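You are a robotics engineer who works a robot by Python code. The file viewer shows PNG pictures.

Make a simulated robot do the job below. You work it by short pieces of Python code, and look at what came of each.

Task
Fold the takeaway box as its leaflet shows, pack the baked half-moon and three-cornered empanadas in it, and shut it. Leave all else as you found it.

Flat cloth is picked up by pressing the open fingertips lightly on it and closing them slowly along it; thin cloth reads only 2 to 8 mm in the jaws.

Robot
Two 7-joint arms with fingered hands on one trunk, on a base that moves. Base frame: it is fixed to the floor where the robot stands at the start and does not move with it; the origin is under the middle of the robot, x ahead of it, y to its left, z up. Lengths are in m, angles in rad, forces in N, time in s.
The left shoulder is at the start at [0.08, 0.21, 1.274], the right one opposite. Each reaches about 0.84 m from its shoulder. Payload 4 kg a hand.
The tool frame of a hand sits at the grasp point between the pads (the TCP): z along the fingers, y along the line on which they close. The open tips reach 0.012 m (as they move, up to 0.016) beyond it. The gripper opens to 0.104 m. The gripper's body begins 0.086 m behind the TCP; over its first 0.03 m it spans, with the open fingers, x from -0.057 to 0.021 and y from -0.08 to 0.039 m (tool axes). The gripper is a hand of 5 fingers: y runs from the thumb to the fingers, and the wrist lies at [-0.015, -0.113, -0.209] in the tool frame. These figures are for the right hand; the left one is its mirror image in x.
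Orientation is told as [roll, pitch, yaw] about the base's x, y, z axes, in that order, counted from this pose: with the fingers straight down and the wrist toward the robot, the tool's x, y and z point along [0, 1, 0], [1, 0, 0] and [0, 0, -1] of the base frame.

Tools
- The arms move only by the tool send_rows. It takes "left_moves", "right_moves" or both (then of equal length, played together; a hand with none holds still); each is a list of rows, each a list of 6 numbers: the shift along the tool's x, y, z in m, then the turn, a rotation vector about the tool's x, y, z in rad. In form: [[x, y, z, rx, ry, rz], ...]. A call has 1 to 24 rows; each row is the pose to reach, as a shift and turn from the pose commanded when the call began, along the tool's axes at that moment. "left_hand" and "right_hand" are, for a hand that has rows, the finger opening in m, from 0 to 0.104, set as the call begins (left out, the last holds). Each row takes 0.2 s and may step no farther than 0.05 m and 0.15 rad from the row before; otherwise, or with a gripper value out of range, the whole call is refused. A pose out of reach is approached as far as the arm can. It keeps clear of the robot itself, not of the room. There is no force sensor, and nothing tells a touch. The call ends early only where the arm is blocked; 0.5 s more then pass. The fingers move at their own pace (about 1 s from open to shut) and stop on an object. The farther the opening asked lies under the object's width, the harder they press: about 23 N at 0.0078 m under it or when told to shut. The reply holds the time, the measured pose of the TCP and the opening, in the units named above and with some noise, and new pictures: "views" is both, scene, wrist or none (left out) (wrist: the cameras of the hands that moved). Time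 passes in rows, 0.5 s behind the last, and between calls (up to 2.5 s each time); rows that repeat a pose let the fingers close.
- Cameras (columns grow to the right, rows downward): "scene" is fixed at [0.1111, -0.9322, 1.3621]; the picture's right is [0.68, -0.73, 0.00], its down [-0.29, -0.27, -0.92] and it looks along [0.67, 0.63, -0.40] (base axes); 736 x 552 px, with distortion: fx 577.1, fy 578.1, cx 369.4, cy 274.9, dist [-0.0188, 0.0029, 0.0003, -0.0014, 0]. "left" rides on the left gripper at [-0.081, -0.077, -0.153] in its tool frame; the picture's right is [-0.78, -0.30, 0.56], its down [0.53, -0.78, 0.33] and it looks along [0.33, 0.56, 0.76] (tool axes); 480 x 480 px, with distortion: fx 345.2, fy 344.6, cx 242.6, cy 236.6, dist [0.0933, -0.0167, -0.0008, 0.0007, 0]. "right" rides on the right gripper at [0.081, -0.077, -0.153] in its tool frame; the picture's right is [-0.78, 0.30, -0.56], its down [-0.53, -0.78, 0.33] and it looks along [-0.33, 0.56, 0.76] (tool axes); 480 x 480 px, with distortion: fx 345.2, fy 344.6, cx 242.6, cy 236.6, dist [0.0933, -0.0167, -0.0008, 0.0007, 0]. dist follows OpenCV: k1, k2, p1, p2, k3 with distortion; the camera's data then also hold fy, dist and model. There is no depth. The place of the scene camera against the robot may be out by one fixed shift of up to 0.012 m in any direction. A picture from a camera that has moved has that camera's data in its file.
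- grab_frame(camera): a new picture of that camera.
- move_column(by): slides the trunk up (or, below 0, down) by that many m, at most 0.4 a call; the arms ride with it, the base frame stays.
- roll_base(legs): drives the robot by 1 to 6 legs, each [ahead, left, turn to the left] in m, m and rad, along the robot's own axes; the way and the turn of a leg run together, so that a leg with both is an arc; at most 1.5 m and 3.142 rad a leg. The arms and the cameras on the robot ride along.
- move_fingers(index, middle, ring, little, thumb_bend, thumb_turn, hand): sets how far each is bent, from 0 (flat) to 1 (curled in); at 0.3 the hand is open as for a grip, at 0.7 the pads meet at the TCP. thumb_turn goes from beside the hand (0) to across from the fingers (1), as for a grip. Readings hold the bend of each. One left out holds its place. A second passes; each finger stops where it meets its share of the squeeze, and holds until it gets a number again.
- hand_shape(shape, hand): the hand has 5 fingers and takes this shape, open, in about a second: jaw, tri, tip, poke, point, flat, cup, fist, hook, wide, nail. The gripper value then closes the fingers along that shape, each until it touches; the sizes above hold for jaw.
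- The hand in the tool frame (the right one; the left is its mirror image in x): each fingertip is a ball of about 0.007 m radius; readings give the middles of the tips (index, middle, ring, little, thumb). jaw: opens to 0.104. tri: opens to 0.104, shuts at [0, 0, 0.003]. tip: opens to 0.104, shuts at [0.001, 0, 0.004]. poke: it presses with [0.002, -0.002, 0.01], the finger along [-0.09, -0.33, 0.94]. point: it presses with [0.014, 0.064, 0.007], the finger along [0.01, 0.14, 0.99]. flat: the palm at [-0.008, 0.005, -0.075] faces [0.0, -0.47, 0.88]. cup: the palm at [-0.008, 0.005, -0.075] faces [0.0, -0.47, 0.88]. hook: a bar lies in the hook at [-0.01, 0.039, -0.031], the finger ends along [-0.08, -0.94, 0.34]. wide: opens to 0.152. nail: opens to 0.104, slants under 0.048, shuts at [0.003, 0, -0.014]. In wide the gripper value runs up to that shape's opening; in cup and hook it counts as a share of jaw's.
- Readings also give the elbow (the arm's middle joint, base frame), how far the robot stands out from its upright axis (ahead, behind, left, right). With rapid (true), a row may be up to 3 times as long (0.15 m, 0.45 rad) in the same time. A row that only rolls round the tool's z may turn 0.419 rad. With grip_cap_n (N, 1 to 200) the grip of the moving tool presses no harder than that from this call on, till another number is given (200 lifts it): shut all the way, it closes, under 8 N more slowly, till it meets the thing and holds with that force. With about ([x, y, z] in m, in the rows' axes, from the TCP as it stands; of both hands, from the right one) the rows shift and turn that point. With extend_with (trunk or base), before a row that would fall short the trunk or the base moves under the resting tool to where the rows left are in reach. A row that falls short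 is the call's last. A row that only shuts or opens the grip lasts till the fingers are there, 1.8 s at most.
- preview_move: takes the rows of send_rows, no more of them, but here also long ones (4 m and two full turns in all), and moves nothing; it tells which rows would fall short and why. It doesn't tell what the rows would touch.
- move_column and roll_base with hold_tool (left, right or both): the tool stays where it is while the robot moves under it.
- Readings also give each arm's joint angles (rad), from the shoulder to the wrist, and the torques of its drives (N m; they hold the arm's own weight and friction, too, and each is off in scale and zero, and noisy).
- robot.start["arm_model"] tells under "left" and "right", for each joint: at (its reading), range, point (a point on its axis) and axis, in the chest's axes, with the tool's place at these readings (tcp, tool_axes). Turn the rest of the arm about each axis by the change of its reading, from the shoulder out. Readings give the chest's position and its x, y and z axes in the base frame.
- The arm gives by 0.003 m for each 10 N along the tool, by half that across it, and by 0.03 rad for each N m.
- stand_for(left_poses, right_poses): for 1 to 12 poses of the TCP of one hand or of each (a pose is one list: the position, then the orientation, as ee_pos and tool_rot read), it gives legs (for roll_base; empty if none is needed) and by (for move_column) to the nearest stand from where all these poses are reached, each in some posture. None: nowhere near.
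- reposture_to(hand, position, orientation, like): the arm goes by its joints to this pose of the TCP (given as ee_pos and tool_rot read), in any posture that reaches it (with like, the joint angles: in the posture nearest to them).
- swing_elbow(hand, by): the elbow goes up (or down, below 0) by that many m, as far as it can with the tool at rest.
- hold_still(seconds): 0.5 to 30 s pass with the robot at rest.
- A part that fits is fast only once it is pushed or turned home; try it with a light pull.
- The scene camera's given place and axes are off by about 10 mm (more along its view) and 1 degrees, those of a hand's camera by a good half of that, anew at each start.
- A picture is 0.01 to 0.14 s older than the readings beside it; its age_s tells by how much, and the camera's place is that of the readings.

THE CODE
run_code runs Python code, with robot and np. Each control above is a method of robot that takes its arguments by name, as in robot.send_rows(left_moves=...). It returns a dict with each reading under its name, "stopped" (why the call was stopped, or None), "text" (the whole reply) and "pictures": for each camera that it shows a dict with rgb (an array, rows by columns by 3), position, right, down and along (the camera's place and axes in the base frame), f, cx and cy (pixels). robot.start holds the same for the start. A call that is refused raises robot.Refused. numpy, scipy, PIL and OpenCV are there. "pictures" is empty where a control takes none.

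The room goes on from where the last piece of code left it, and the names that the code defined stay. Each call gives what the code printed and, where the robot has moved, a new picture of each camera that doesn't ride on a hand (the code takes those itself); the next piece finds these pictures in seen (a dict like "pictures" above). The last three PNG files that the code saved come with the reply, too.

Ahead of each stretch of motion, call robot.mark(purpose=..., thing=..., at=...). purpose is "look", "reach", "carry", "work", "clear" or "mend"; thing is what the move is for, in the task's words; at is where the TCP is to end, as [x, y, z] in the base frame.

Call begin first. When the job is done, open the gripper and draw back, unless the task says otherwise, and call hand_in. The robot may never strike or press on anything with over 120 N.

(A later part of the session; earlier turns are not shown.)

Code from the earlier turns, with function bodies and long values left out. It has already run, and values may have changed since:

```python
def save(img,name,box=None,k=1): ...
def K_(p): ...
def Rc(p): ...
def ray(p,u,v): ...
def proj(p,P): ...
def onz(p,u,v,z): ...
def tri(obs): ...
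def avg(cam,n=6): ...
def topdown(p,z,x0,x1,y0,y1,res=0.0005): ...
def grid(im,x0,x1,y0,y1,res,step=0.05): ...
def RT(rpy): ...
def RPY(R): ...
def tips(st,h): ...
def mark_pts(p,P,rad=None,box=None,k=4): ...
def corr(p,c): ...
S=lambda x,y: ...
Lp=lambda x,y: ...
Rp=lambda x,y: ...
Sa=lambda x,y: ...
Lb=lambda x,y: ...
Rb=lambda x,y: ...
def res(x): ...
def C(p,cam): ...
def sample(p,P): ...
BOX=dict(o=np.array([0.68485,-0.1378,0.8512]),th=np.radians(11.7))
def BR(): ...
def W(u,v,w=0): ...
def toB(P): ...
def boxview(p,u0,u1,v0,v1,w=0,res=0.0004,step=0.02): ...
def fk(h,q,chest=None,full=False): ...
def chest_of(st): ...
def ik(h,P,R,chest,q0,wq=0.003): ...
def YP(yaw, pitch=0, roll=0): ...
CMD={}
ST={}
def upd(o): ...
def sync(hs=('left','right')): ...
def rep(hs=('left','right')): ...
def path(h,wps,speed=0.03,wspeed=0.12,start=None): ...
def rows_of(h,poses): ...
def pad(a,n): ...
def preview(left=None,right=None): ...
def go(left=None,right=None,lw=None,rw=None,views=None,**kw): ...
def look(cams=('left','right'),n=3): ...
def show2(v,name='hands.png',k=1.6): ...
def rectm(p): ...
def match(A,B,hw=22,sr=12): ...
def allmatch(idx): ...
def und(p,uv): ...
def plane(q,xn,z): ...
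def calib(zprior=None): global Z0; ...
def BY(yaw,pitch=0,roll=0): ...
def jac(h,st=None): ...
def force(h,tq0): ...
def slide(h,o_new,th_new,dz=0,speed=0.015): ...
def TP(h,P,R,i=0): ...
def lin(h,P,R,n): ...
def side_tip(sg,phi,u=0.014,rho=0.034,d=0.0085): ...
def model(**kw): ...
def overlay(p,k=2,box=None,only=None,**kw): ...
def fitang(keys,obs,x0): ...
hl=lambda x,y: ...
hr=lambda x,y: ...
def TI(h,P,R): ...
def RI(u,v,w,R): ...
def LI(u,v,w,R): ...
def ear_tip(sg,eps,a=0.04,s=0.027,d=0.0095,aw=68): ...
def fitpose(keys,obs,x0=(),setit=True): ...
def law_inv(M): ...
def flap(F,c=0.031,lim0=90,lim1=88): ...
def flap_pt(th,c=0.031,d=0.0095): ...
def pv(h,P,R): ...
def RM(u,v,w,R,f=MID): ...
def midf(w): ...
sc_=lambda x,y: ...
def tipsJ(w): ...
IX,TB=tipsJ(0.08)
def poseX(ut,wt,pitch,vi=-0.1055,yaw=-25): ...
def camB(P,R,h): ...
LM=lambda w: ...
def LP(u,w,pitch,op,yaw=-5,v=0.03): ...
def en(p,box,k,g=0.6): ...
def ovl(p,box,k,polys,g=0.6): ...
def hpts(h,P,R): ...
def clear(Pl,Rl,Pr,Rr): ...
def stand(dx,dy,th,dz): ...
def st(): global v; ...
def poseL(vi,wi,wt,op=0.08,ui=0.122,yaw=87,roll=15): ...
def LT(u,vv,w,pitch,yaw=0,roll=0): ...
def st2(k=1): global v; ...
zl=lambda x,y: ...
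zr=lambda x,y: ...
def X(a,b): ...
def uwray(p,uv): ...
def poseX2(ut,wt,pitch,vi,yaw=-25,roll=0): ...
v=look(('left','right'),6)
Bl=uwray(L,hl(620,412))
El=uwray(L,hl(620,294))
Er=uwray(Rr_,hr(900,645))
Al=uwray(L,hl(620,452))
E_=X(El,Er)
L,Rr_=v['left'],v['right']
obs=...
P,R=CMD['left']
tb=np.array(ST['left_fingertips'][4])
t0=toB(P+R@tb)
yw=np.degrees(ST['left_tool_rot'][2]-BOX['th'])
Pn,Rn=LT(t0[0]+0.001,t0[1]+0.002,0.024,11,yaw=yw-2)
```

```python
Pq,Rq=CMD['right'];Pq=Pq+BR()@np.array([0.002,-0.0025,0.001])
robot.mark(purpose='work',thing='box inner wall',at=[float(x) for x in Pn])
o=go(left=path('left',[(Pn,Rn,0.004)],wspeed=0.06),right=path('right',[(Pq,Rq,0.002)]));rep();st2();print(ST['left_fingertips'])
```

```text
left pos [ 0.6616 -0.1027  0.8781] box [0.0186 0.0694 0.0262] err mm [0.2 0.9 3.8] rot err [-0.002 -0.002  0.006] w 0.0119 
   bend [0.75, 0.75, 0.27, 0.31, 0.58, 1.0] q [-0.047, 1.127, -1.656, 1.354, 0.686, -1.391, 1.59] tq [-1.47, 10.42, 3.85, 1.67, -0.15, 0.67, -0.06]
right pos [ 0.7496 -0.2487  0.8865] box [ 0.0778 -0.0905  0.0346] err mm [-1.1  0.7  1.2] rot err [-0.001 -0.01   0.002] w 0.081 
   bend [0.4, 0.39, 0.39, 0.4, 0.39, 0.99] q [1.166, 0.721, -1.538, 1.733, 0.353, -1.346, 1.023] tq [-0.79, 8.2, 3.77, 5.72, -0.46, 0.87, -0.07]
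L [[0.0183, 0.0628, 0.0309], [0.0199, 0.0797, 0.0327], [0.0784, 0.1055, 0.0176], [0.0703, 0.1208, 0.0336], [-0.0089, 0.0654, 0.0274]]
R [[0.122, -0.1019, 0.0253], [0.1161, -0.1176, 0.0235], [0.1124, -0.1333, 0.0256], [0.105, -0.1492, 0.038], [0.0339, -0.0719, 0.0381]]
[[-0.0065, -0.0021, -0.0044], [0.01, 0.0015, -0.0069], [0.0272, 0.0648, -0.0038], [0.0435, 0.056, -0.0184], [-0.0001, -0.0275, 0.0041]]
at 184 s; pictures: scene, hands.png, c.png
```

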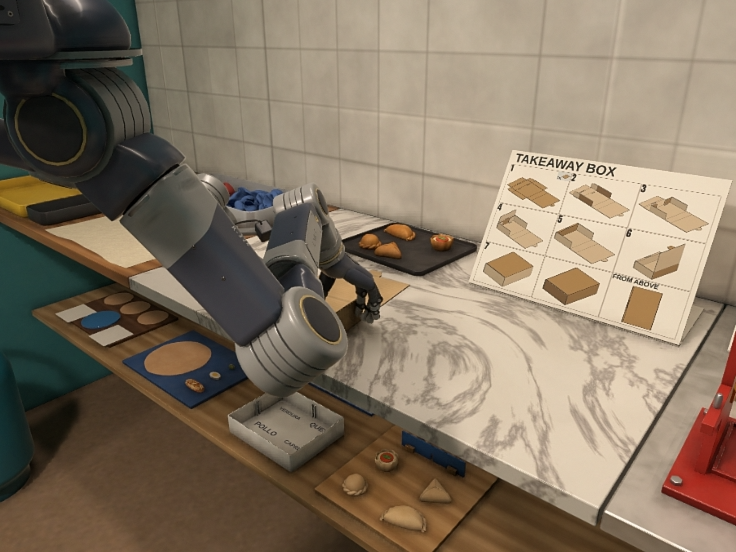

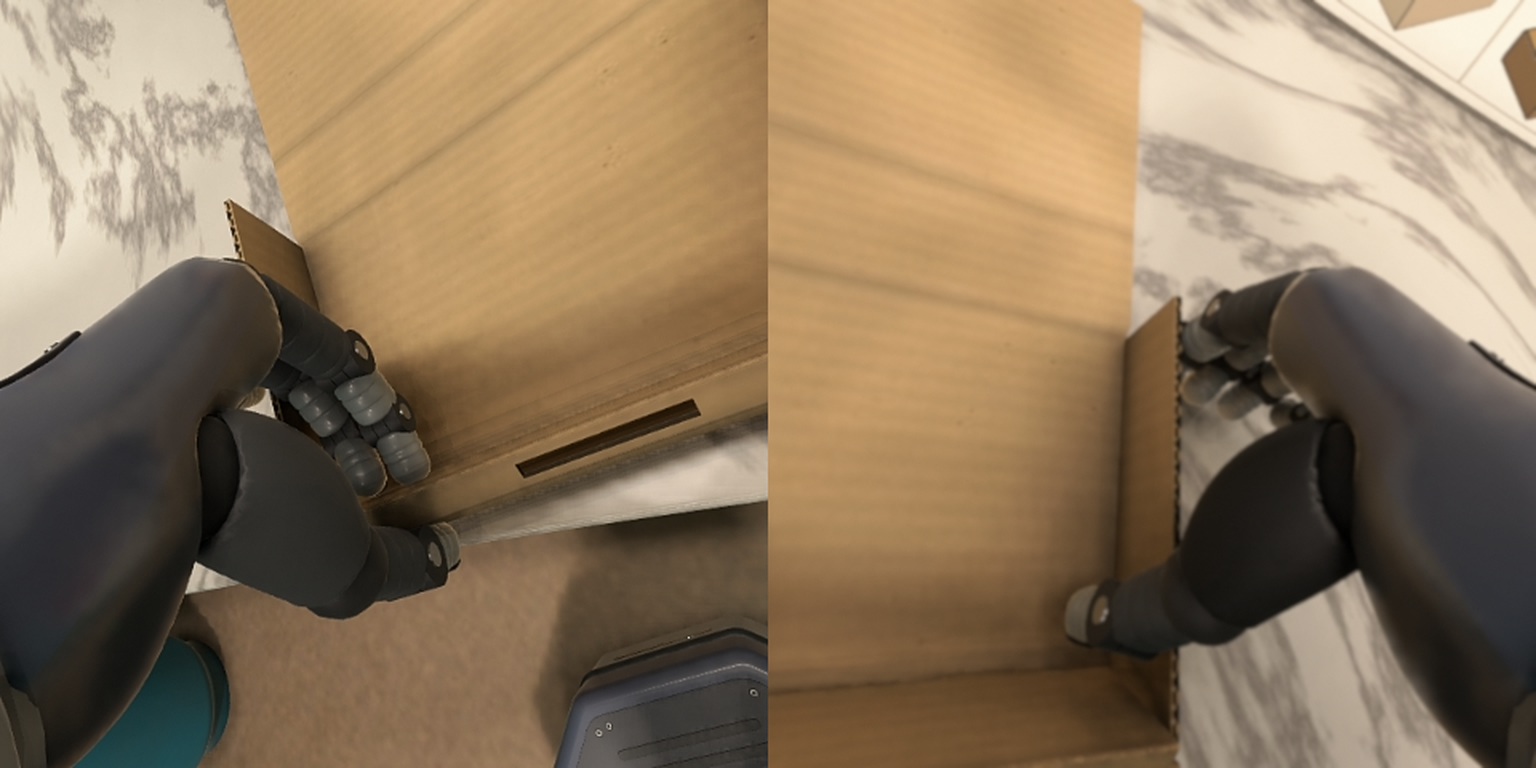

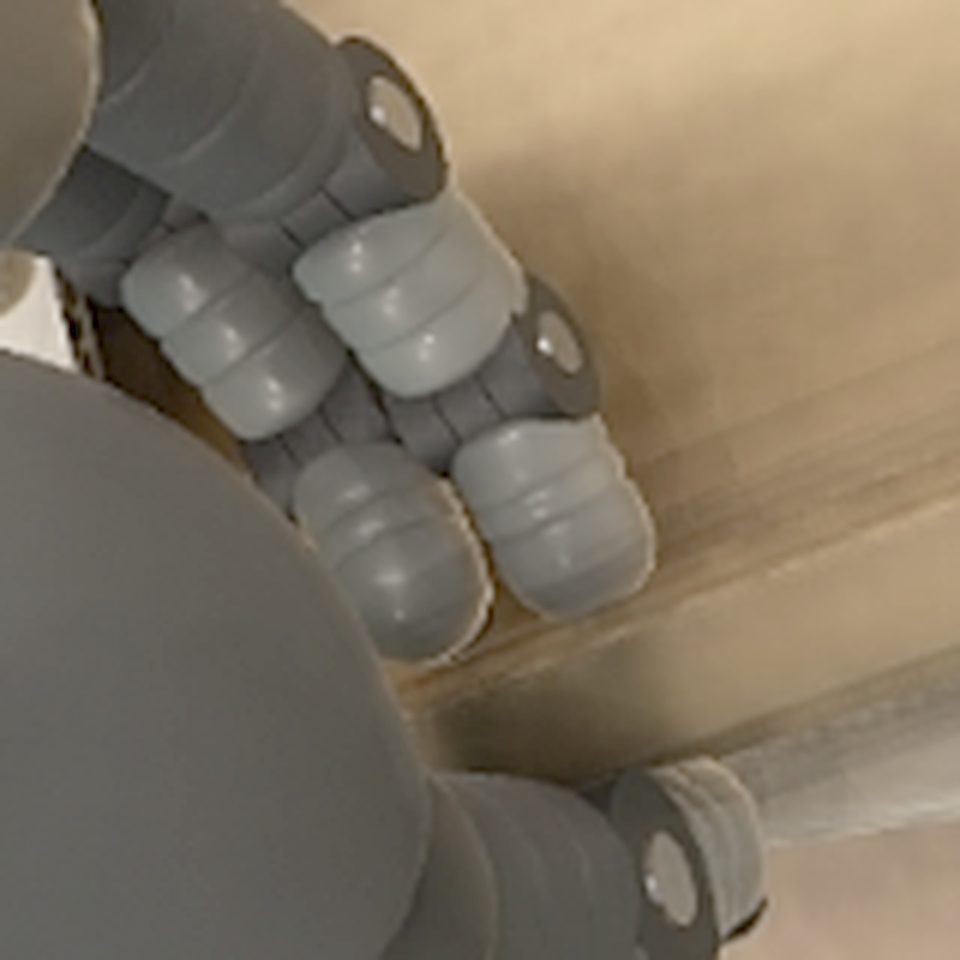

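```python
v=look(('left','right'),8);L,Rr_=v['left'],v['right']
def st_(im,g=1.0):
    im=im.astype(float);lo,hi=np.percentile(im,0.5),np.percentile(im,99.5);return (255*np.clip((im-lo)/(hi-lo),0,1)**g).astype(np.uint8)
save(st_(en(Rr_,(0,370,280,480),5,0.8)),'a.png');save(st_(en(L,(260,170,480,320),6,0.9)),'b.png')
```

```text
at 184 s; pictures: a.png, b.png
```

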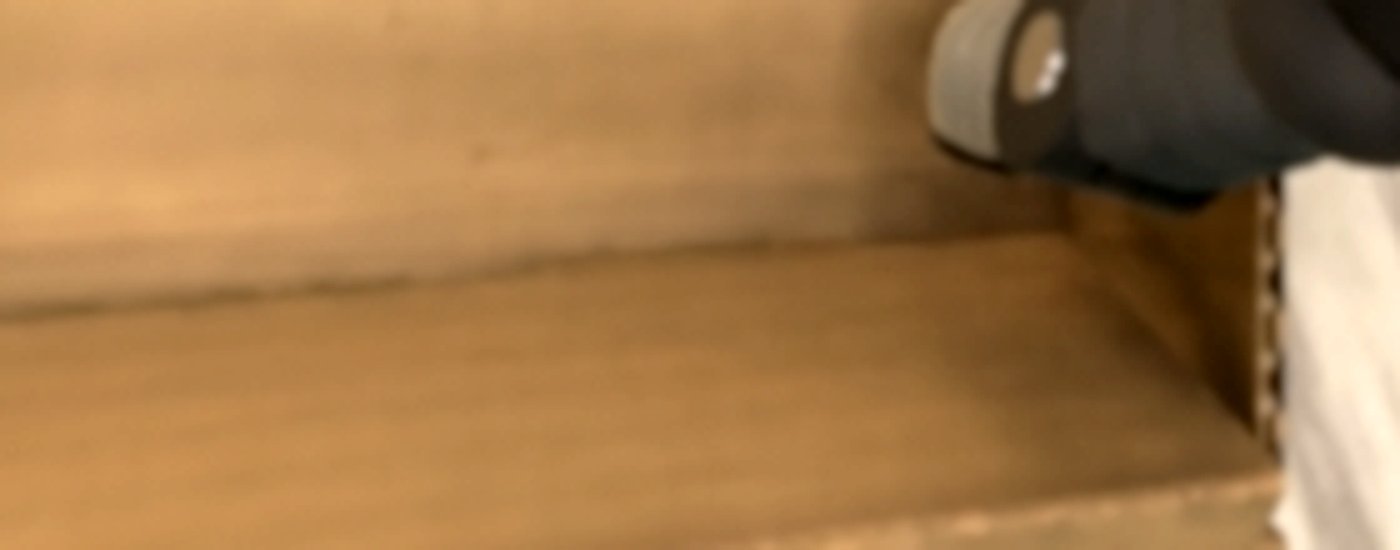

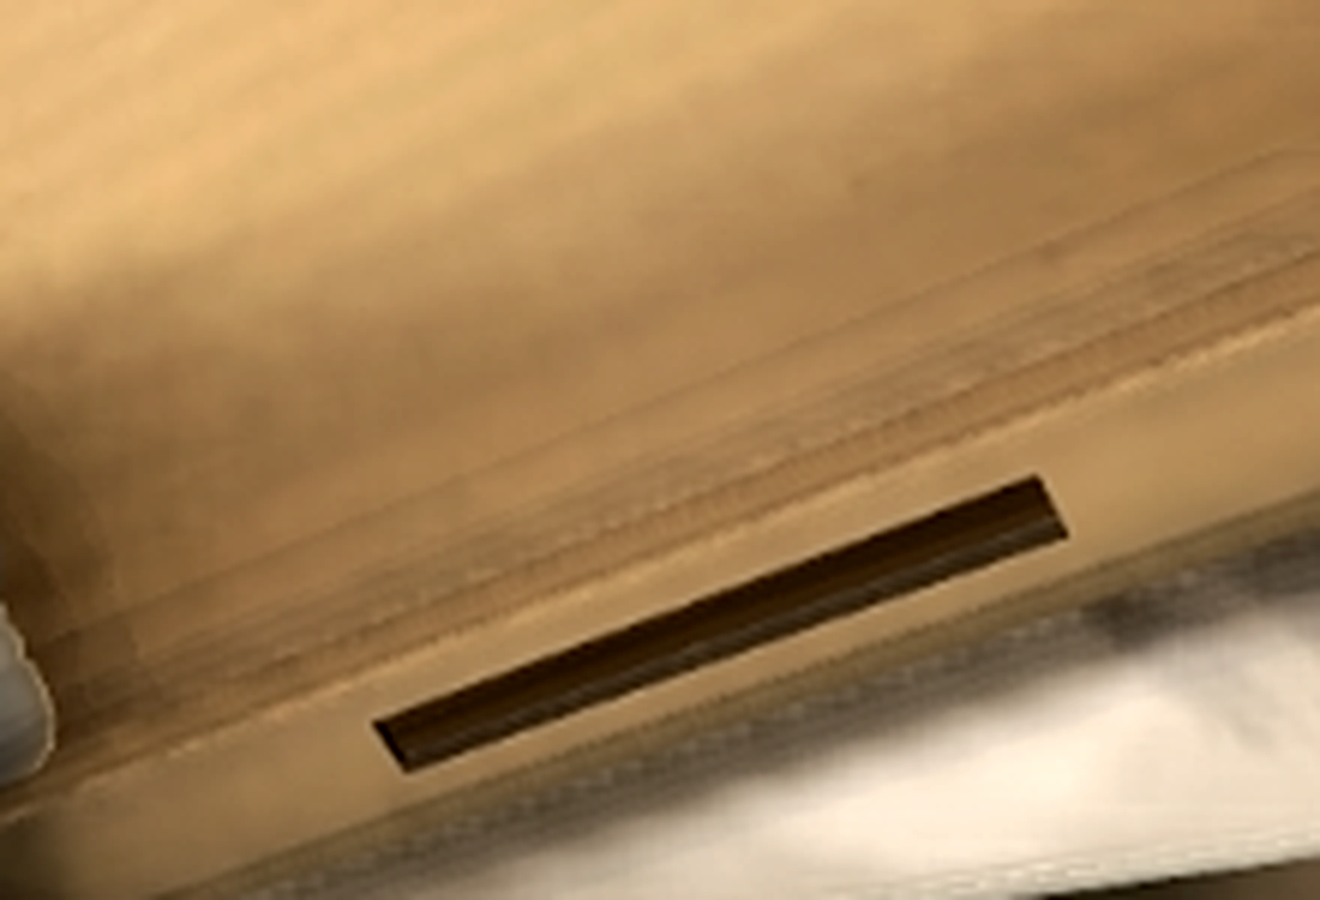

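```python
obs=[(L,'wallL',2,hl(229,202)),(L,'base',3,hl(303,249)),(Rr_,'base',2,hr(1127,342)),(Rr_,'wallR',2,hr(1176,299)),(Rr_,'lid',2,hr(1141,9))]
fitpose(['aL','aR'],obs,[88,88])
zl=lambda x,y:(260+x/6-.5,170+y/6-.5);zr=lambda x,y:(0+x/5-.5,370+y/5-.5)
Bl=uwray(L,zl(700,540));Br=uwray(Rr_,zr(970,518));Er=uwray(Rr_,zr(250,296));Al=uwray(L,zl(700,705));Fl=uwray(L,zl(700,735))
B_=X(Bl,Br);print('B',B_)
def atw(r,w): return r[0]+r[1]*(w-r[0][1])/r[1][1]
for w in (0,0.003,0.006): print('E',atw(Er,w),np.linalg.norm(atw(Er,w)-B_))
for y in (392,452,478,510): print(y,X(uwray(L,zl(700,y)),Er))
print('A',atw(Al,0.05),'foot',atw(Fl,-0.002))
print('L',toB(tips(ST,'left')).round(4).tolist());print('R',toB(tips(ST,'right')).round(4).tolist())
```

```text
o [ 0.6535 -0.1734  0.8519] th 10.71 {'aL': np.float64(93.5), 'aR': np.float64(92.2)} [ 0.4  0.6 -0.9  1.2  0.1 -0.9  0.2 -1.   1.2  1. ]
B [0.0068 0.0575]
E [0.0164 0.    ] 0.058319237470953605
E [0.0169 0.003 ] 0.05544772058183546
E [0.0174 0.006 ] 0.05259489557720219
392 [0.0215 0.0319]
452 [0.0197 0.0205]
478 [0.0188 0.0151]
510 [0.0177 0.008 ]
A [-0.0019  0.05  ] foot [ 0.0012 -0.002 ]
L [[0.0208, 0.0613, 0.0309], [0.0224, 0.0782, 0.0327], [0.0809, 0.104, 0.0176], [0.0727, 0.1194, 0.0336], [-0.0064, 0.0639, 0.0274]]
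R [[0.1247, -0.1032, 0.0253], [0.1188, -0.119, 0.0235], [0.115, -0.1347, 0.0256], [0.1077, -0.1506, 0.038], [0.0365, -0.0733, 0.0381]]
at 184 s; pictures: none, as the robot has not moved
```

```python
robot.mark(purpose='work',thing='box inner wall',at=[float(x) for x in CMD['left'][0]])
upd(robot.move_fingers(hand='left',index=0.85,middle=0.85,thumb_bend=0.72));rep();st2(0);print(ST['left_fingertips'])
save(st_(en(v['right'],(0,370,280,480),5,0.8)),'a.png')
Pl=np.array(ST['left_ee_pos']);Rl=RT(ST['left_tool_rot'])
for yaw,pitch,roll in((-25,15,6),(-25,18,10),(-20,18,12),(-30,18,5),(-20,20,18)):
    Pq,Rq=poseX2(0.007,0.06,pitch,-0.1035,yaw=yaw,roll=roll);print(yaw,pitch,roll,clear(Pl,Rl,Pq,Rq),[toB(Pq+Rq@np.array(f)).round(3).tolist() for f in ST['right_fingertips']])
```

```text
left pos [ 0.6607 -0.1058  0.877 ] box [0.0196 0.0651 0.0251] err mm [-0.7 -2.2  2.7] rot err [-0.004  0.003  0.003] w 0.0073 
   bend [0.76, 0.77, 0.3, 0.31, 0.65, 1.0] q [-0.047, 1.126, -1.655, 1.353, 0.689, -1.388, 1.588] tq [-1.49, 11.08, 4.09, 1.68, -0.51, 0.41, -0.12]
right pos [ 0.7506 -0.2492  0.8863] box [ 0.0813 -0.0926  0.0344] err mm [-0.1  0.2  1. ] rot err [-0.001 -0.01   0.002] w 0.0811 
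   bend [0.39, 0.39, 0.39, 0.4, 0.39, 0.99] q [1.168, 0.721, -1.538, 1.735, 0.353, -1.346, 1.023] tq [-0.84, 7.64, 3.84, 5.42, -0.37, 0.91, -0.06]
L [[0.0155, 0.0588, 0.0334], [0.0186, 0.0746, 0.037], [0.0727, 0.101, 0.0134], [0.0712, 0.1158, 0.0322], [-0.0046, 0.0623, 0.0247]]
R [[0.126, -0.103, 0.0258], [0.1197, -0.1197, 0.0233], [0.1159, -0.1354, 0.0254], [0.1086, -0.1513, 0.0378], [0.0374, -0.074, 0.0379]]
[[-0.0056, -0.0065, -0.0071], [0.0096, -0.002, -0.0117], [0.0282, 0.0588, 0.0002], [0.043, 0.0557, -0.0184], [0.0007, -0.0238, 0.0051]]
-25 15 6 (np.float64(0.01), 0, 0) [[0.091, -0.103, 0.036], [0.084, -0.119, 0.033], [0.08, -0.134, 0.035], [0.073, -0.151, 0.047], [0.006, -0.07, 0.06]]
-25 18 10 (np.float64(0.016), 0, 0) [[0.09, -0.103, 0.032], [0.082, -0.118, 0.028], [0.078, -0.134, 0.028], [0.071, -0.151, 0.04], [0.006, -0.071, 0.06]]
-20 18 12 (np.float64(0.015), 0, 0) [[0.093, -0.103, 0.032], [0.086, -0.119, 0.028], [0.083, -0.135, 0.028], [0.077, -0.153, 0.038], [0.006, -0.078, 0.06]]
-30 18 5 (np.float64(0.019), 0, 3) [[0.087, -0.103, 0.031], [0.078, -0.118, 0.029], [0.073, -0.133, 0.031], [0.065, -0.149, 0.043], [0.006, -0.064, 0.06]]
-20 20 18 (np.float64(0.024), 0, 0) [[0.092, -0.103, 0.029], [0.085, -0.118, 0.023], [0.081, -0.134, 0.022], [0.075, -0.153, 0.03], [0.006, -0.078, 0.06]]
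at 185 s; pictures: scene, hands.png, a.png
```

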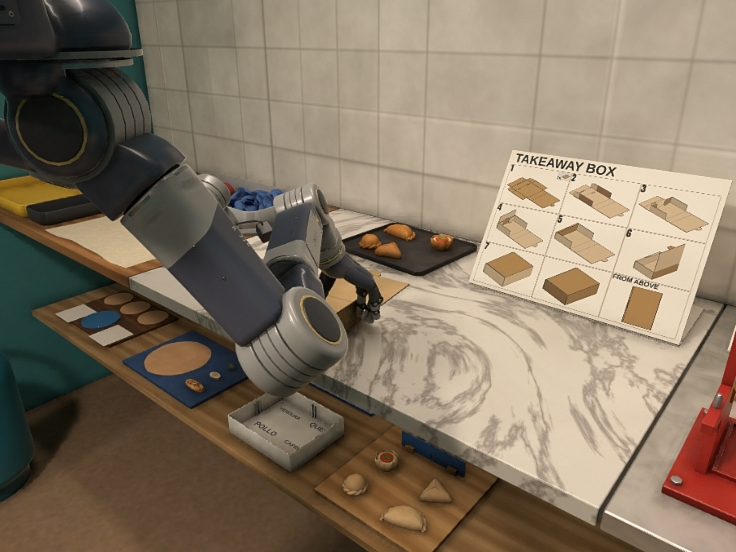

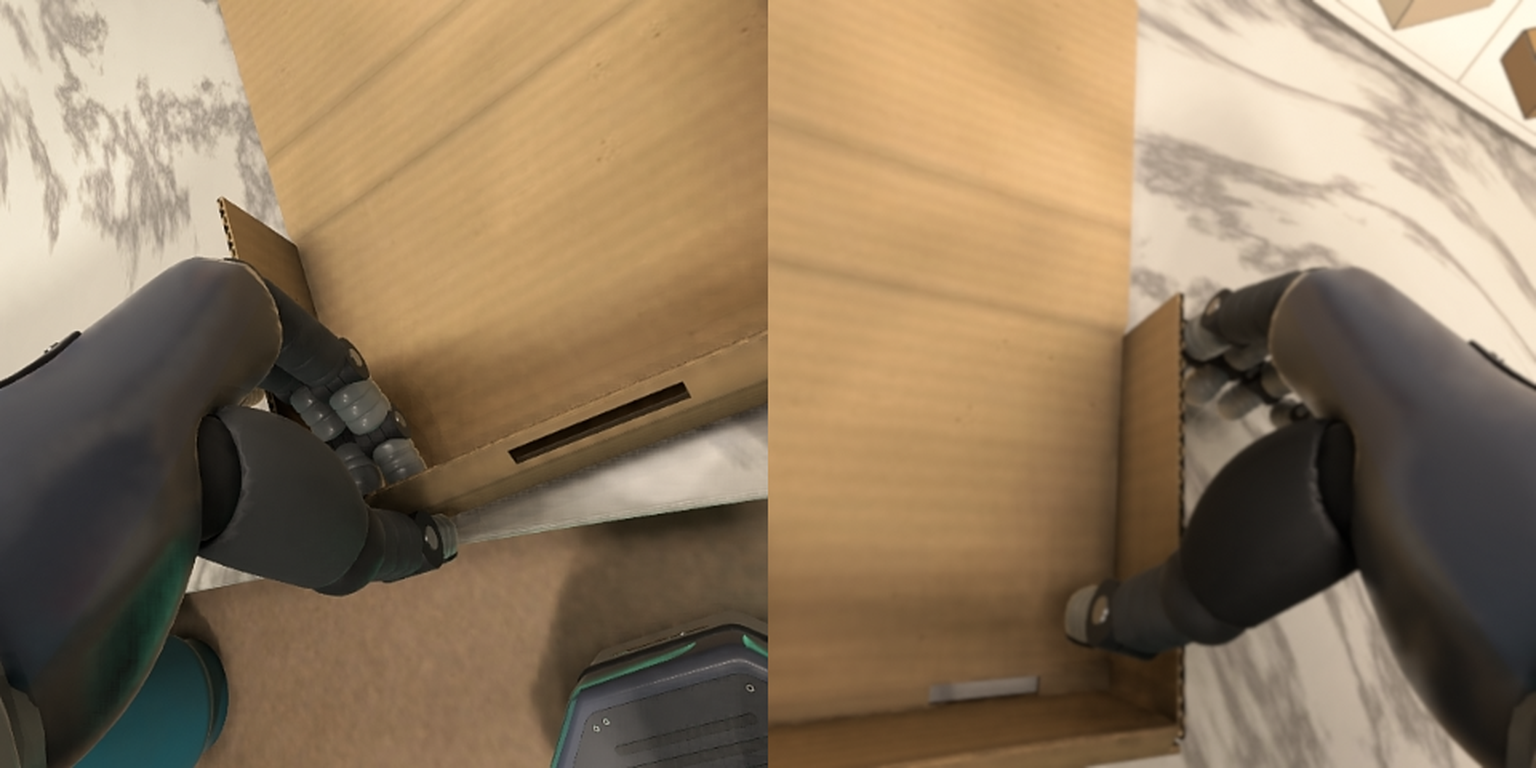

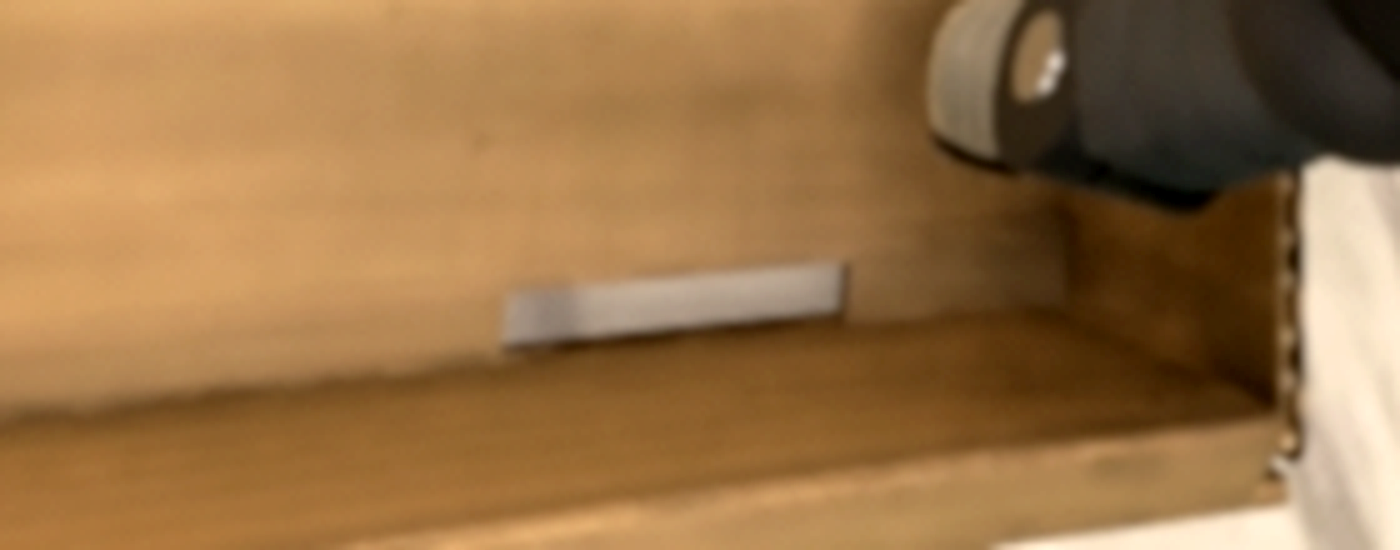

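```python
v=look(('left','right'),8);L,Rr_=v['left'],v['right']
obs=[(L,'wallL',2,hl(221,199)),(L,'base',3,hl(297,246)),(Rr_,'base',2,hr(1124,340)),(Rr_,'wallR',2,hr(1180,294))]
fitpose(['aL','aR'],obs,[88,88])
Bl=uwray(L,hl(600,398));Br=uwray(Rr_,zr(900,466));Er=uwray(Rr_,zr(250,393));Al=uwray(L,hl(600,440));Ar=uwray(Rr_,zr(1100,530))
B_=X(Bl,Br);print('B',B_,'A',X(Al,Ar))
for w in (0,0.003,0.006): print('E',atw(Er,w),np.linalg.norm(atw(Er,w)-B_))
print('slot back',atw(uwray(Rr_,zr(680,280)),0),'front',atw(uwray(Rr_,zr(680,332)),0))
print('L',toB(tips(ST,'left')).round(4).tolist());print('R',toB(tips(ST,'right')).round(4).tolist())
save(st_(en(Rr_,(60,390,280,480),7,0.6)),'a.png');save(st_(en(L,(230,190,480,340),6,0.9)),'b.png')
```

```text
o [ 0.654  -0.1734  0.8519] th 10.88 {'aL': np.float64(91.8), 'aR': np.float64(89.2)} [ 0.   0.1 -0.  -0.1  0.3 -1.2 -0.3  1. ]
B [0.0097 0.0554] A [0.0015 0.0479]
E [0.0083 0.    ] 0.05540282959277245
E [0.0089 0.003 ] 0.05239172232748078
E [0.0095 0.006 ] 0.04938629160648088
slot back [0.014 0.   ] front [0.0094 0.    ]
L [[0.0151, 0.059, 0.0334], [0.0183, 0.0748, 0.037], [0.0725, 0.101, 0.0134], [0.0711, 0.1158, 0.0322], [-0.0049, 0.0625, 0.0247]]
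R [[0.1253, -0.1032, 0.0258], [0.1188, -0.1198, 0.0233], [0.1151, -0.1355, 0.0254], [0.1077, -0.1514, 0.0378], [0.0367, -0.074, 0.0379]]
at 185 s; pictures: a.png, b.png
```

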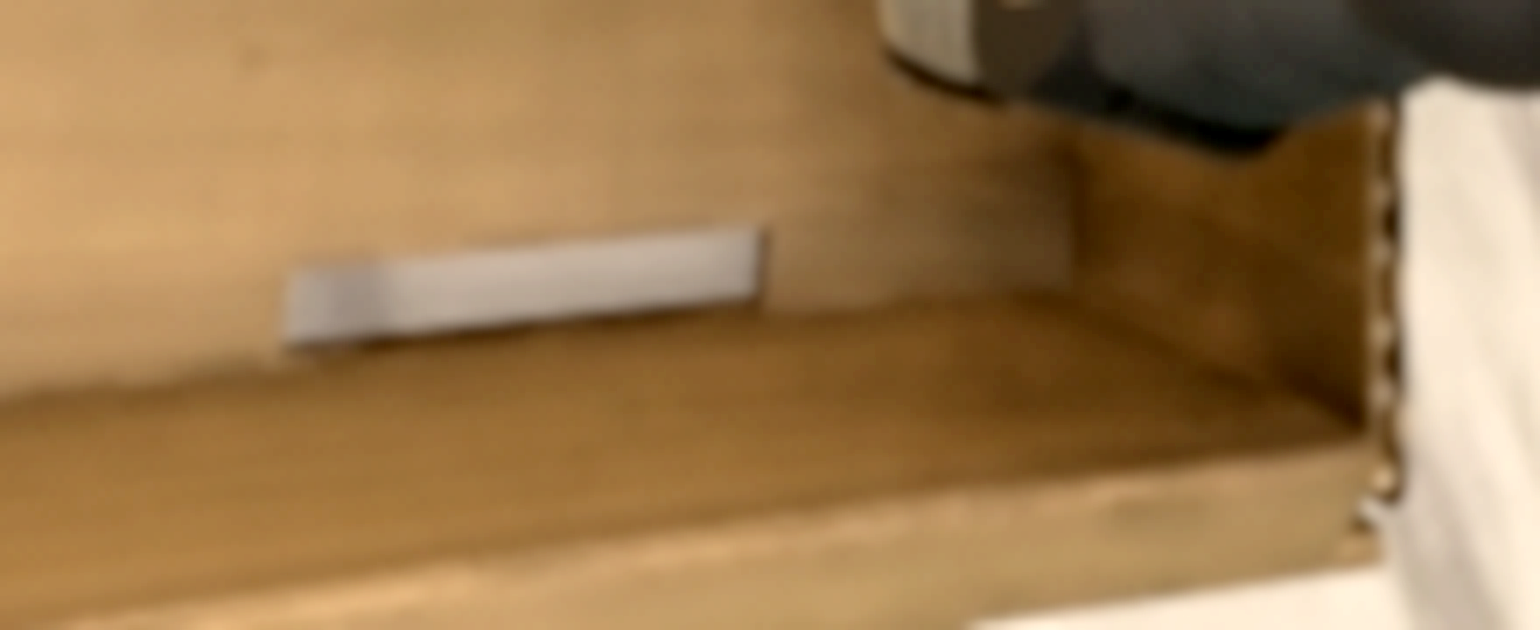

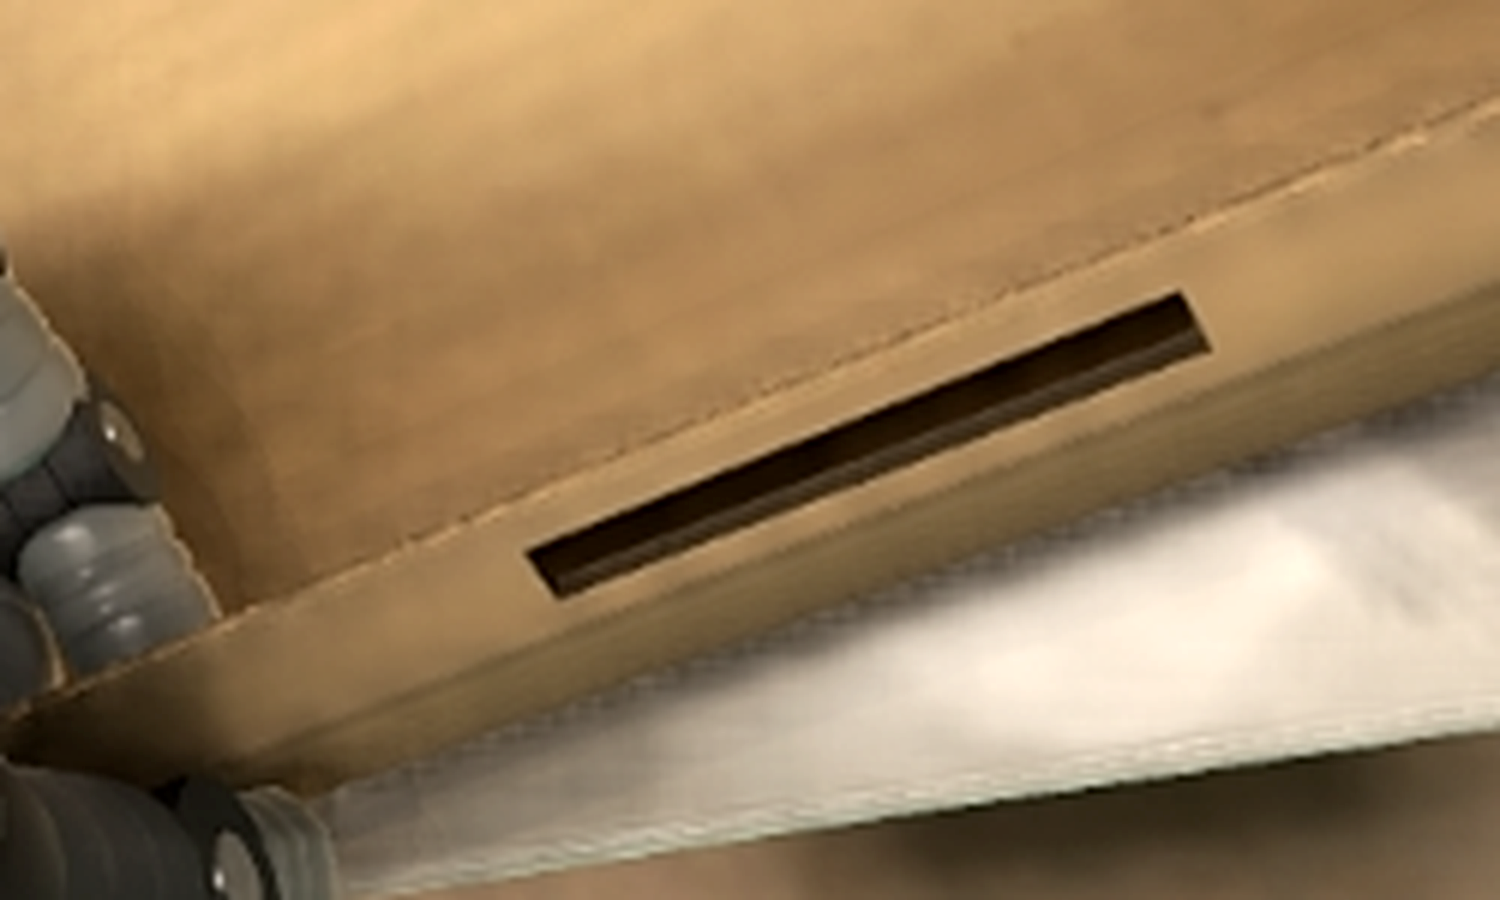

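```python
kw=dict(yaw=-25,roll=8)
wp=[poseX2(0.030,0.066,20,-0.1035,**kw),poseX2(0.0085,0.069,22,-0.1035,**kw),poseX2(0.0075,0.047,15,-0.1035,**kw)]
rp=path('right',[wp[0]+(0.015,),wp[1]+(0.012,),wp[2]+(0.005,)],wspeed=0.1)
print(len(rp),min(clear(Pl,Rl,*q) for q in rp));preview(right=rp)
robot.mark(purpose='work',thing='box inner wall tabs',at=[float(x) for x in wp[2][0]])
upd(robot.move_fingers(hand='left',index=0.77,middle=0.77));print(ST['left_width'],ST['left_fingertips'])
p1=look(('right',),3)['right']
o=go(right=rp);rep();st2(0);print(ST['left_fingertips'])
save(np.vstack([st_(en(p1,(0,370,280,480),5,0.7)),st_(en(v['right'],(0,330,280,480),5,0.7))]),'a.png')
```

```text
8 (np.float64(0.004), 0, 0)
right 8 every row is in reach
right fingertips at the last pose, as now bent (base frame): [[0.763, -0.256, 0.874], [0.759, -0.273, 0.872], [0.756, -0.289, 0.873], [0.754, -0.307, 0.885], [0.673, -0.24, 0.898]]
0.0074 [[-0.0049, -0.0079, -0.0063], [0.0113, -0.0031, -0.0048], [0.0293, 0.0578, 0.0009], [0.043, 0.0557, -0.0184], [-0.0005, -0.0251, 0.0052]]
left pos [ 0.6597 -0.1047  0.8776] box [0.0185 0.0664 0.0257] err mm [-1.7 -1.1  3.3] rot err [ 0.    -0.001 -0.   ] w 0.0076 
   bend [0.77, 0.75, 0.3, 0.31, 0.65, 1.0] q [-0.049, 1.124, -1.658, 1.347, 0.686, -1.382, 1.587] tq [-1.63, 10.77, 4.16, 2.07, 0.05, 0.46, 0.0]
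right pos [ 0.7176 -0.2538  0.8948] box [ 0.0473 -0.0909  0.0429] err mm [-1.6 -0.6  5.6] rot err [0.007 0.006 0.002] w 0.0823 
   bend [0.4, 0.39, 0.39, 0.4, 0.38, 0.99] q [1.225, 0.705, -1.504, 1.785, 0.48, -1.457, 1.011] tq [-1.08, 5.38, 1.55, 2.81, -0.36, 1.31, -0.03]
L [[0.0134, 0.0609, 0.0348], [0.0149, 0.0774, 0.031], [0.0725, 0.1027, 0.0134], [0.0705, 0.1168, 0.0332], [-0.0068, 0.0625, 0.0254]]
R [[0.0889, -0.104, 0.0274], [0.0825, -0.1187, 0.0252], [0.0782, -0.1343, 0.0263], [0.0713, -0.1509, 0.038], [-0.0012, -0.0694, 0.0556]]
[[-0.0048, -0.0075, -0.0078], [0.0113, -0.0031, -0.0048], [0.0287, 0.0596, 0.001], [0.043, 0.0557, -0.0184], [-0.0005, -0.0251, 0.0052]]
at 188 s; pictures: scene, hands.png, a.png
```

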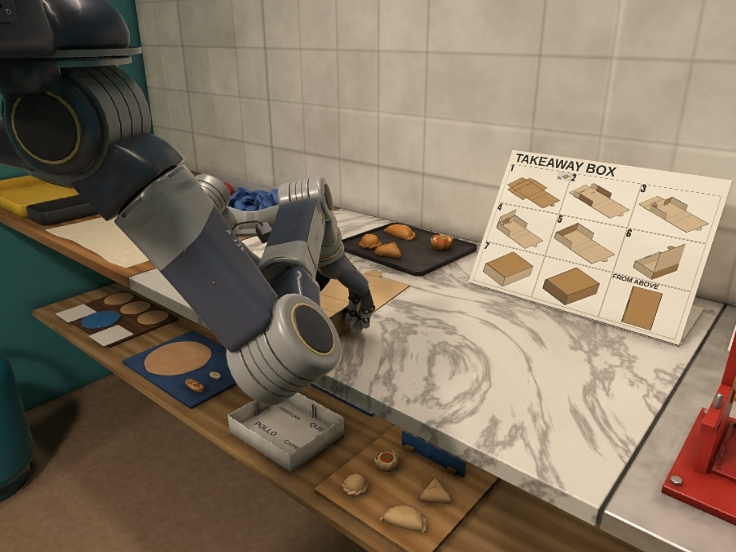

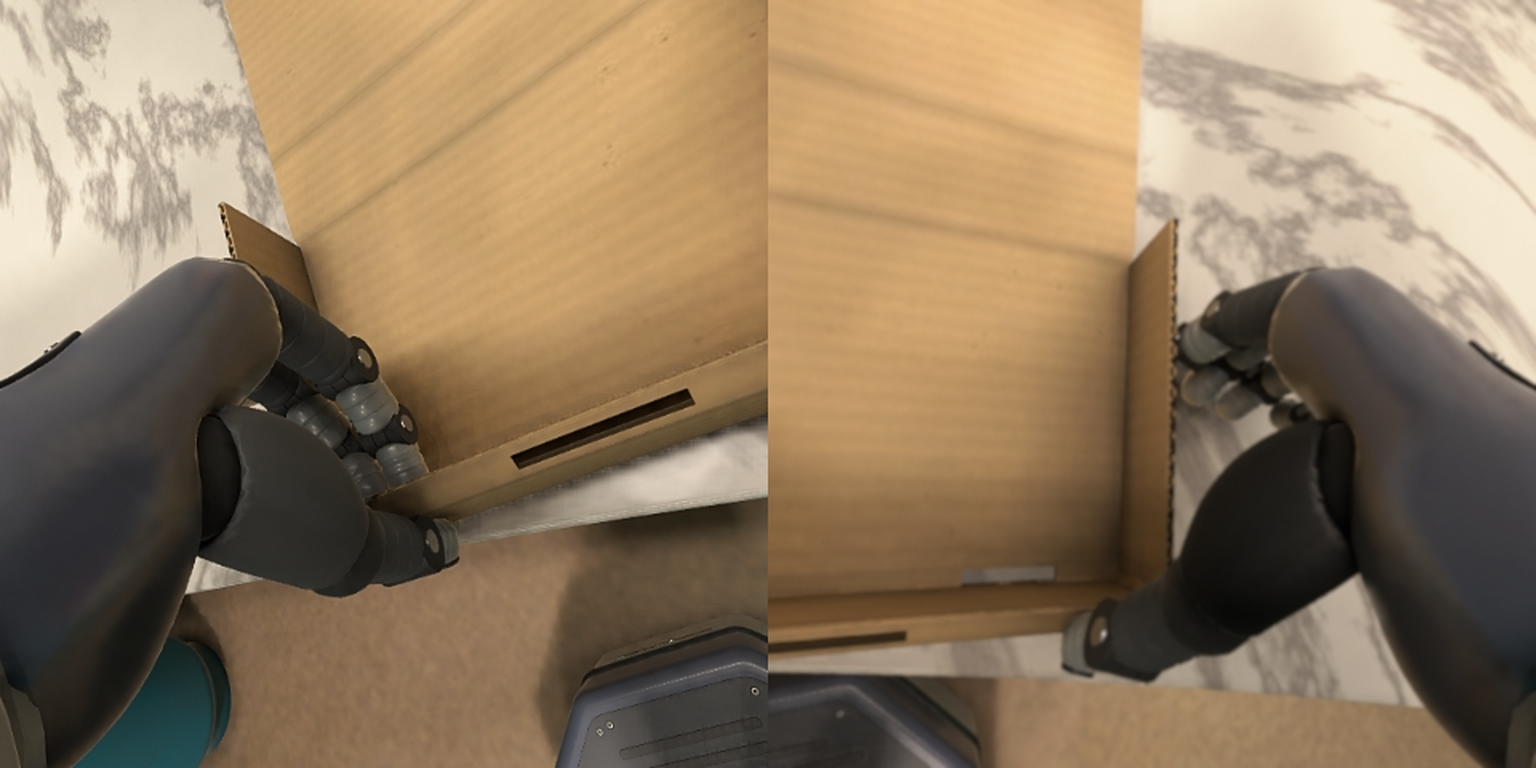

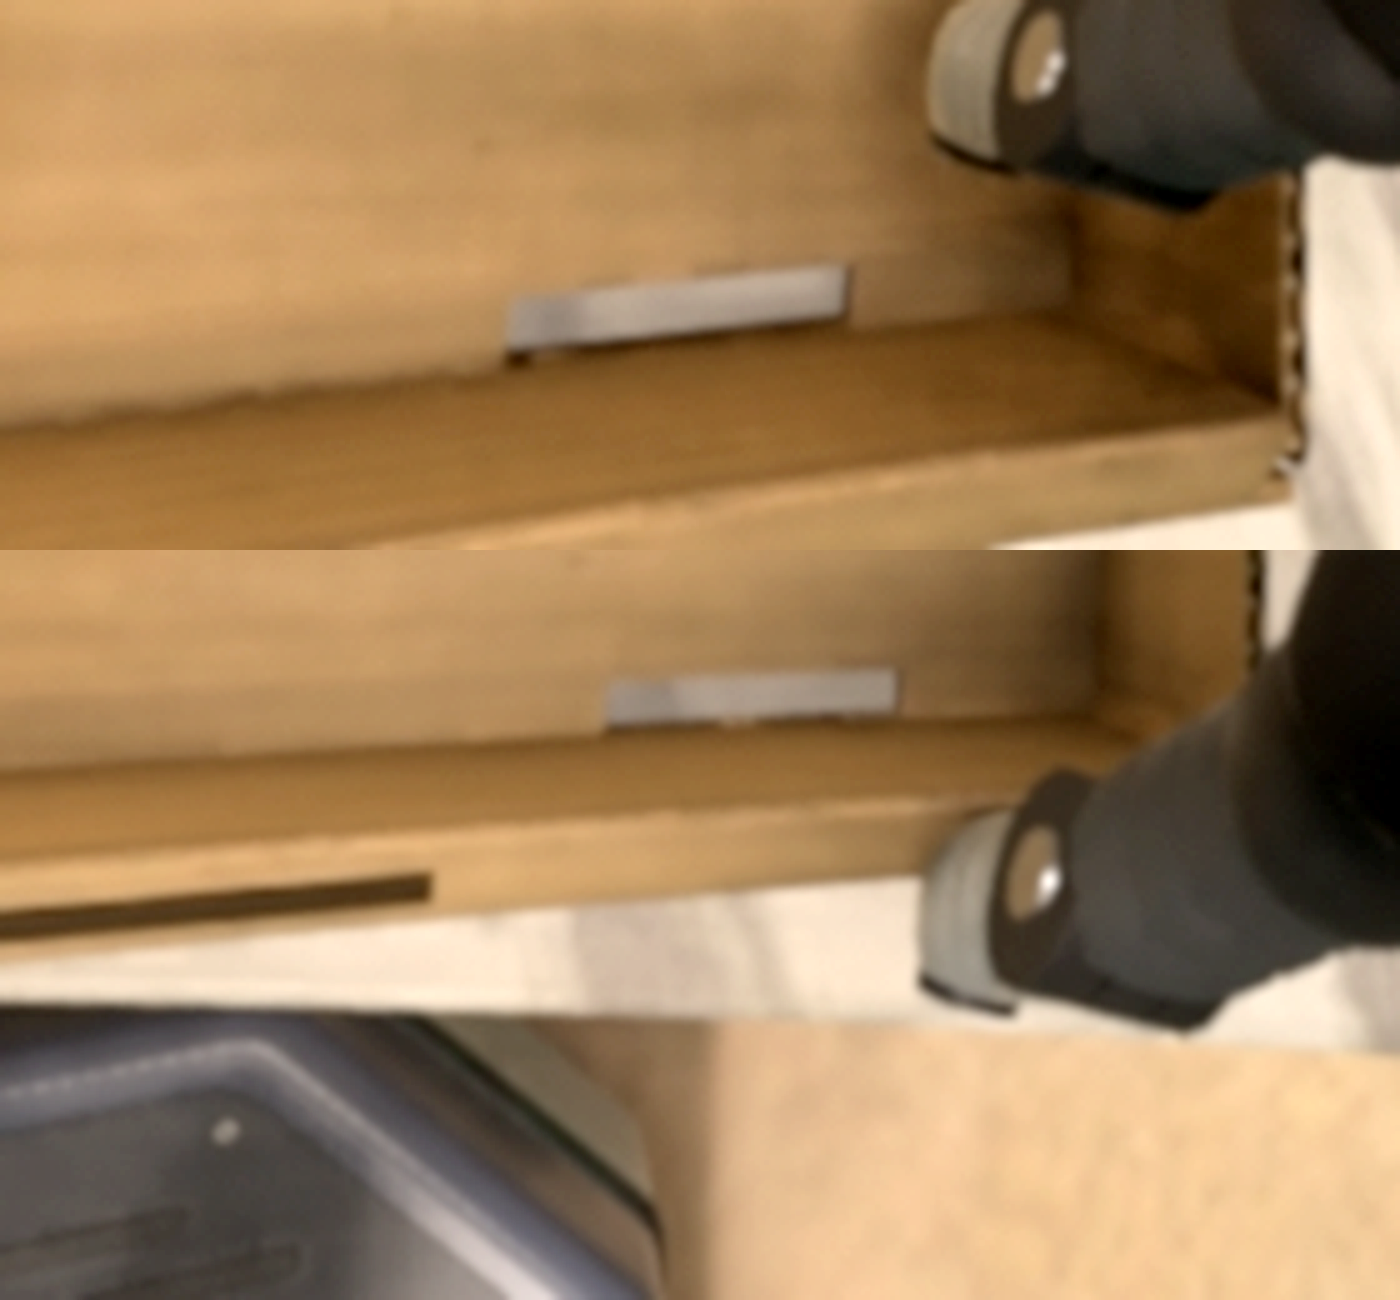

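```python
v=look(('left','right'),8);L,Rr_=v['left'],v['right']
obs=[(L,'wallL',2,hl(222,204)),(L,'base',3,hl(300,249)),(Rr_,'base',2,hr(1131,267)),(Rr_,'wallR',2,hr(1175,219))]
fitpose(['aL','aR'],obs,[88,88])
zr=lambda x,y:(0+x/5-.5,330+(y-550)/5-.5)
Bl=uwray(L,hl(600,404));Br=uwray(Rr_,zr(430,830));Er=uwray(Rr_,zr(300,752));Al=uwray(L,hl(600,446));Ar=uwray(Rr_,zr(430,918))
B_=X(Bl,Br);print('B',B_,'A',X(Al,Ar))
print('slot far',X(uwray(L,hl(686,388)),uwray(Rr_,zr(430,873))),'near',X(uwray(L,hl(695,404)),uwray(Rr_,zr(432,903))))
for w in (0,0.003,0.006): print('E',atw(Er,w),np.linalg.norm(atw(Er,w)-B_))
print('slot back',atw(uwray(Rr_,zr(750,675)),0),'front',atw(uwray(Rr_,zr(750,718)),0))
print('L',toB(tips(ST,'left')).round(4).tolist());print('R',toB(tips(ST,'right')).round(4).tolist());print(ST['right_fingertips'][4],TB,toB(CMD['right'][0]+CMD['right'][1]@TB))
```

```text
o [ 0.6521 -0.1731  0.8519] th 10.33 {'aL': np.float64(90.1), 'aR': np.float64(89.1)} [-0.  -0.   0.4 -0.1 -0.1 -0.9 -0.2  0.8]
B [0.0103 0.0578] A [0.0022 0.0513]
slot far [0.0069 0.0571] near [0.0037 0.0527]
E [0.0081 0.    ] 0.057887641317434506
E [0.0085 0.003 ] 0.05487344083219511
E [0.009 0.006] 0.05186159085839325
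slot back [0.014 0.   ] front [0.0091 0.    ]
L [[0.0146, 0.0603, 0.0348], [0.016, 0.0768, 0.031], [0.0733, 0.1027, 0.0134], [0.0711, 0.1168, 0.0332], [-0.0056, 0.0618, 0.0254]]
R [[0.0916, -0.1038, 0.0274], [0.0855, -0.1186, 0.0252], [0.0812, -0.1342, 0.0263], [0.0745, -0.1509, 0.038], [0.0012, -0.0701, 0.0556]]
[-0.0011, -0.0545, 0.0017] [ 0.     -0.0468  0.0025] [ 0.01   -0.0715  0.047 ]
at 188 s; pictures: none, as the robot has not moved
```

```python
wp=[poseX2(0.009,0.064,19,-0.1035,**kw),poseX2(0.0135,0.068,19,-0.1035,**kw)]
robot.mark(purpose='work',thing='box inner wall tabs',at=[float(x) for x in wp[1][0]])
upd(robot.move_fingers(hand='left',index=0.725,middle=0.725));print(ST['left_width'],ST['left_fingertips'])
o=go(right=path('right',[wp[0]+(0.01,),wp[1]+(0.006,)]));rep();st2(0);print(ST['left_fingertips'])
save(st_(en(v['right'],(0,330,280,480),5,0.7)),'a.png')
```

```text
0.0063 [[-0.0057, 0.0005, -0.0001], [0.0132, 0.0037, 0.0015], [0.0289, 0.0604, 0.0017], [0.043, 0.0557, -0.0184], [-0.0029, -0.0202, 0.0054]]
left pos [ 0.661  -0.103   0.8754] box [0.0213 0.0674 0.0235] err mm [-0.4  0.6  1.1] rot err [-0.001 -0.     0.004] w 0.0097 
   bend [0.71, 0.73, 0.31, 0.31, 0.66, 1.0] q [-0.049, 1.124, -1.658, 1.351, 0.686, -1.386, 1.59] tq [-1.65, 10.8, 4.09, 2.06, -0.29, 0.31, -0.08]
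right pos [ 0.7203 -0.2519  0.9077] box [ 0.0529 -0.0897  0.0558] err mm [-1.5  1.1  0.7] rot err [ 0.    -0.008  0.007] w 0.0793 
   bend [0.39, 0.39, 0.39, 0.4, 0.4, 0.99] q [1.157, 0.761, -1.429, 1.765, 0.578, -1.524, 1.025] tq [-0.41, 8.21, 3.84, 5.31, -0.26, 0.79, -0.06]
L [[0.0248, 0.0598, 0.0193], [0.0217, 0.0793, 0.0253], [0.0733, 0.1057, 0.0107], [0.0726, 0.1185, 0.0303], [0.0003, 0.0626, 0.0228]]
R [[0.0944, -0.1031, 0.0376], [0.0874, -0.1169, 0.0358], [0.0831, -0.1326, 0.0367], [0.077, -0.1495, 0.0485], [0.0107, -0.0704, 0.068]]
[[-0.008, 0.0031, 0.0037], [0.0117, 0.0018, -0.0022], [0.0303, 0.0585, 0.0017], [0.043, 0.0559, -0.0178], [-0.0016, -0.0209, 0.0048]]
at 191 s; pictures: scene, hands.png, a.png
```

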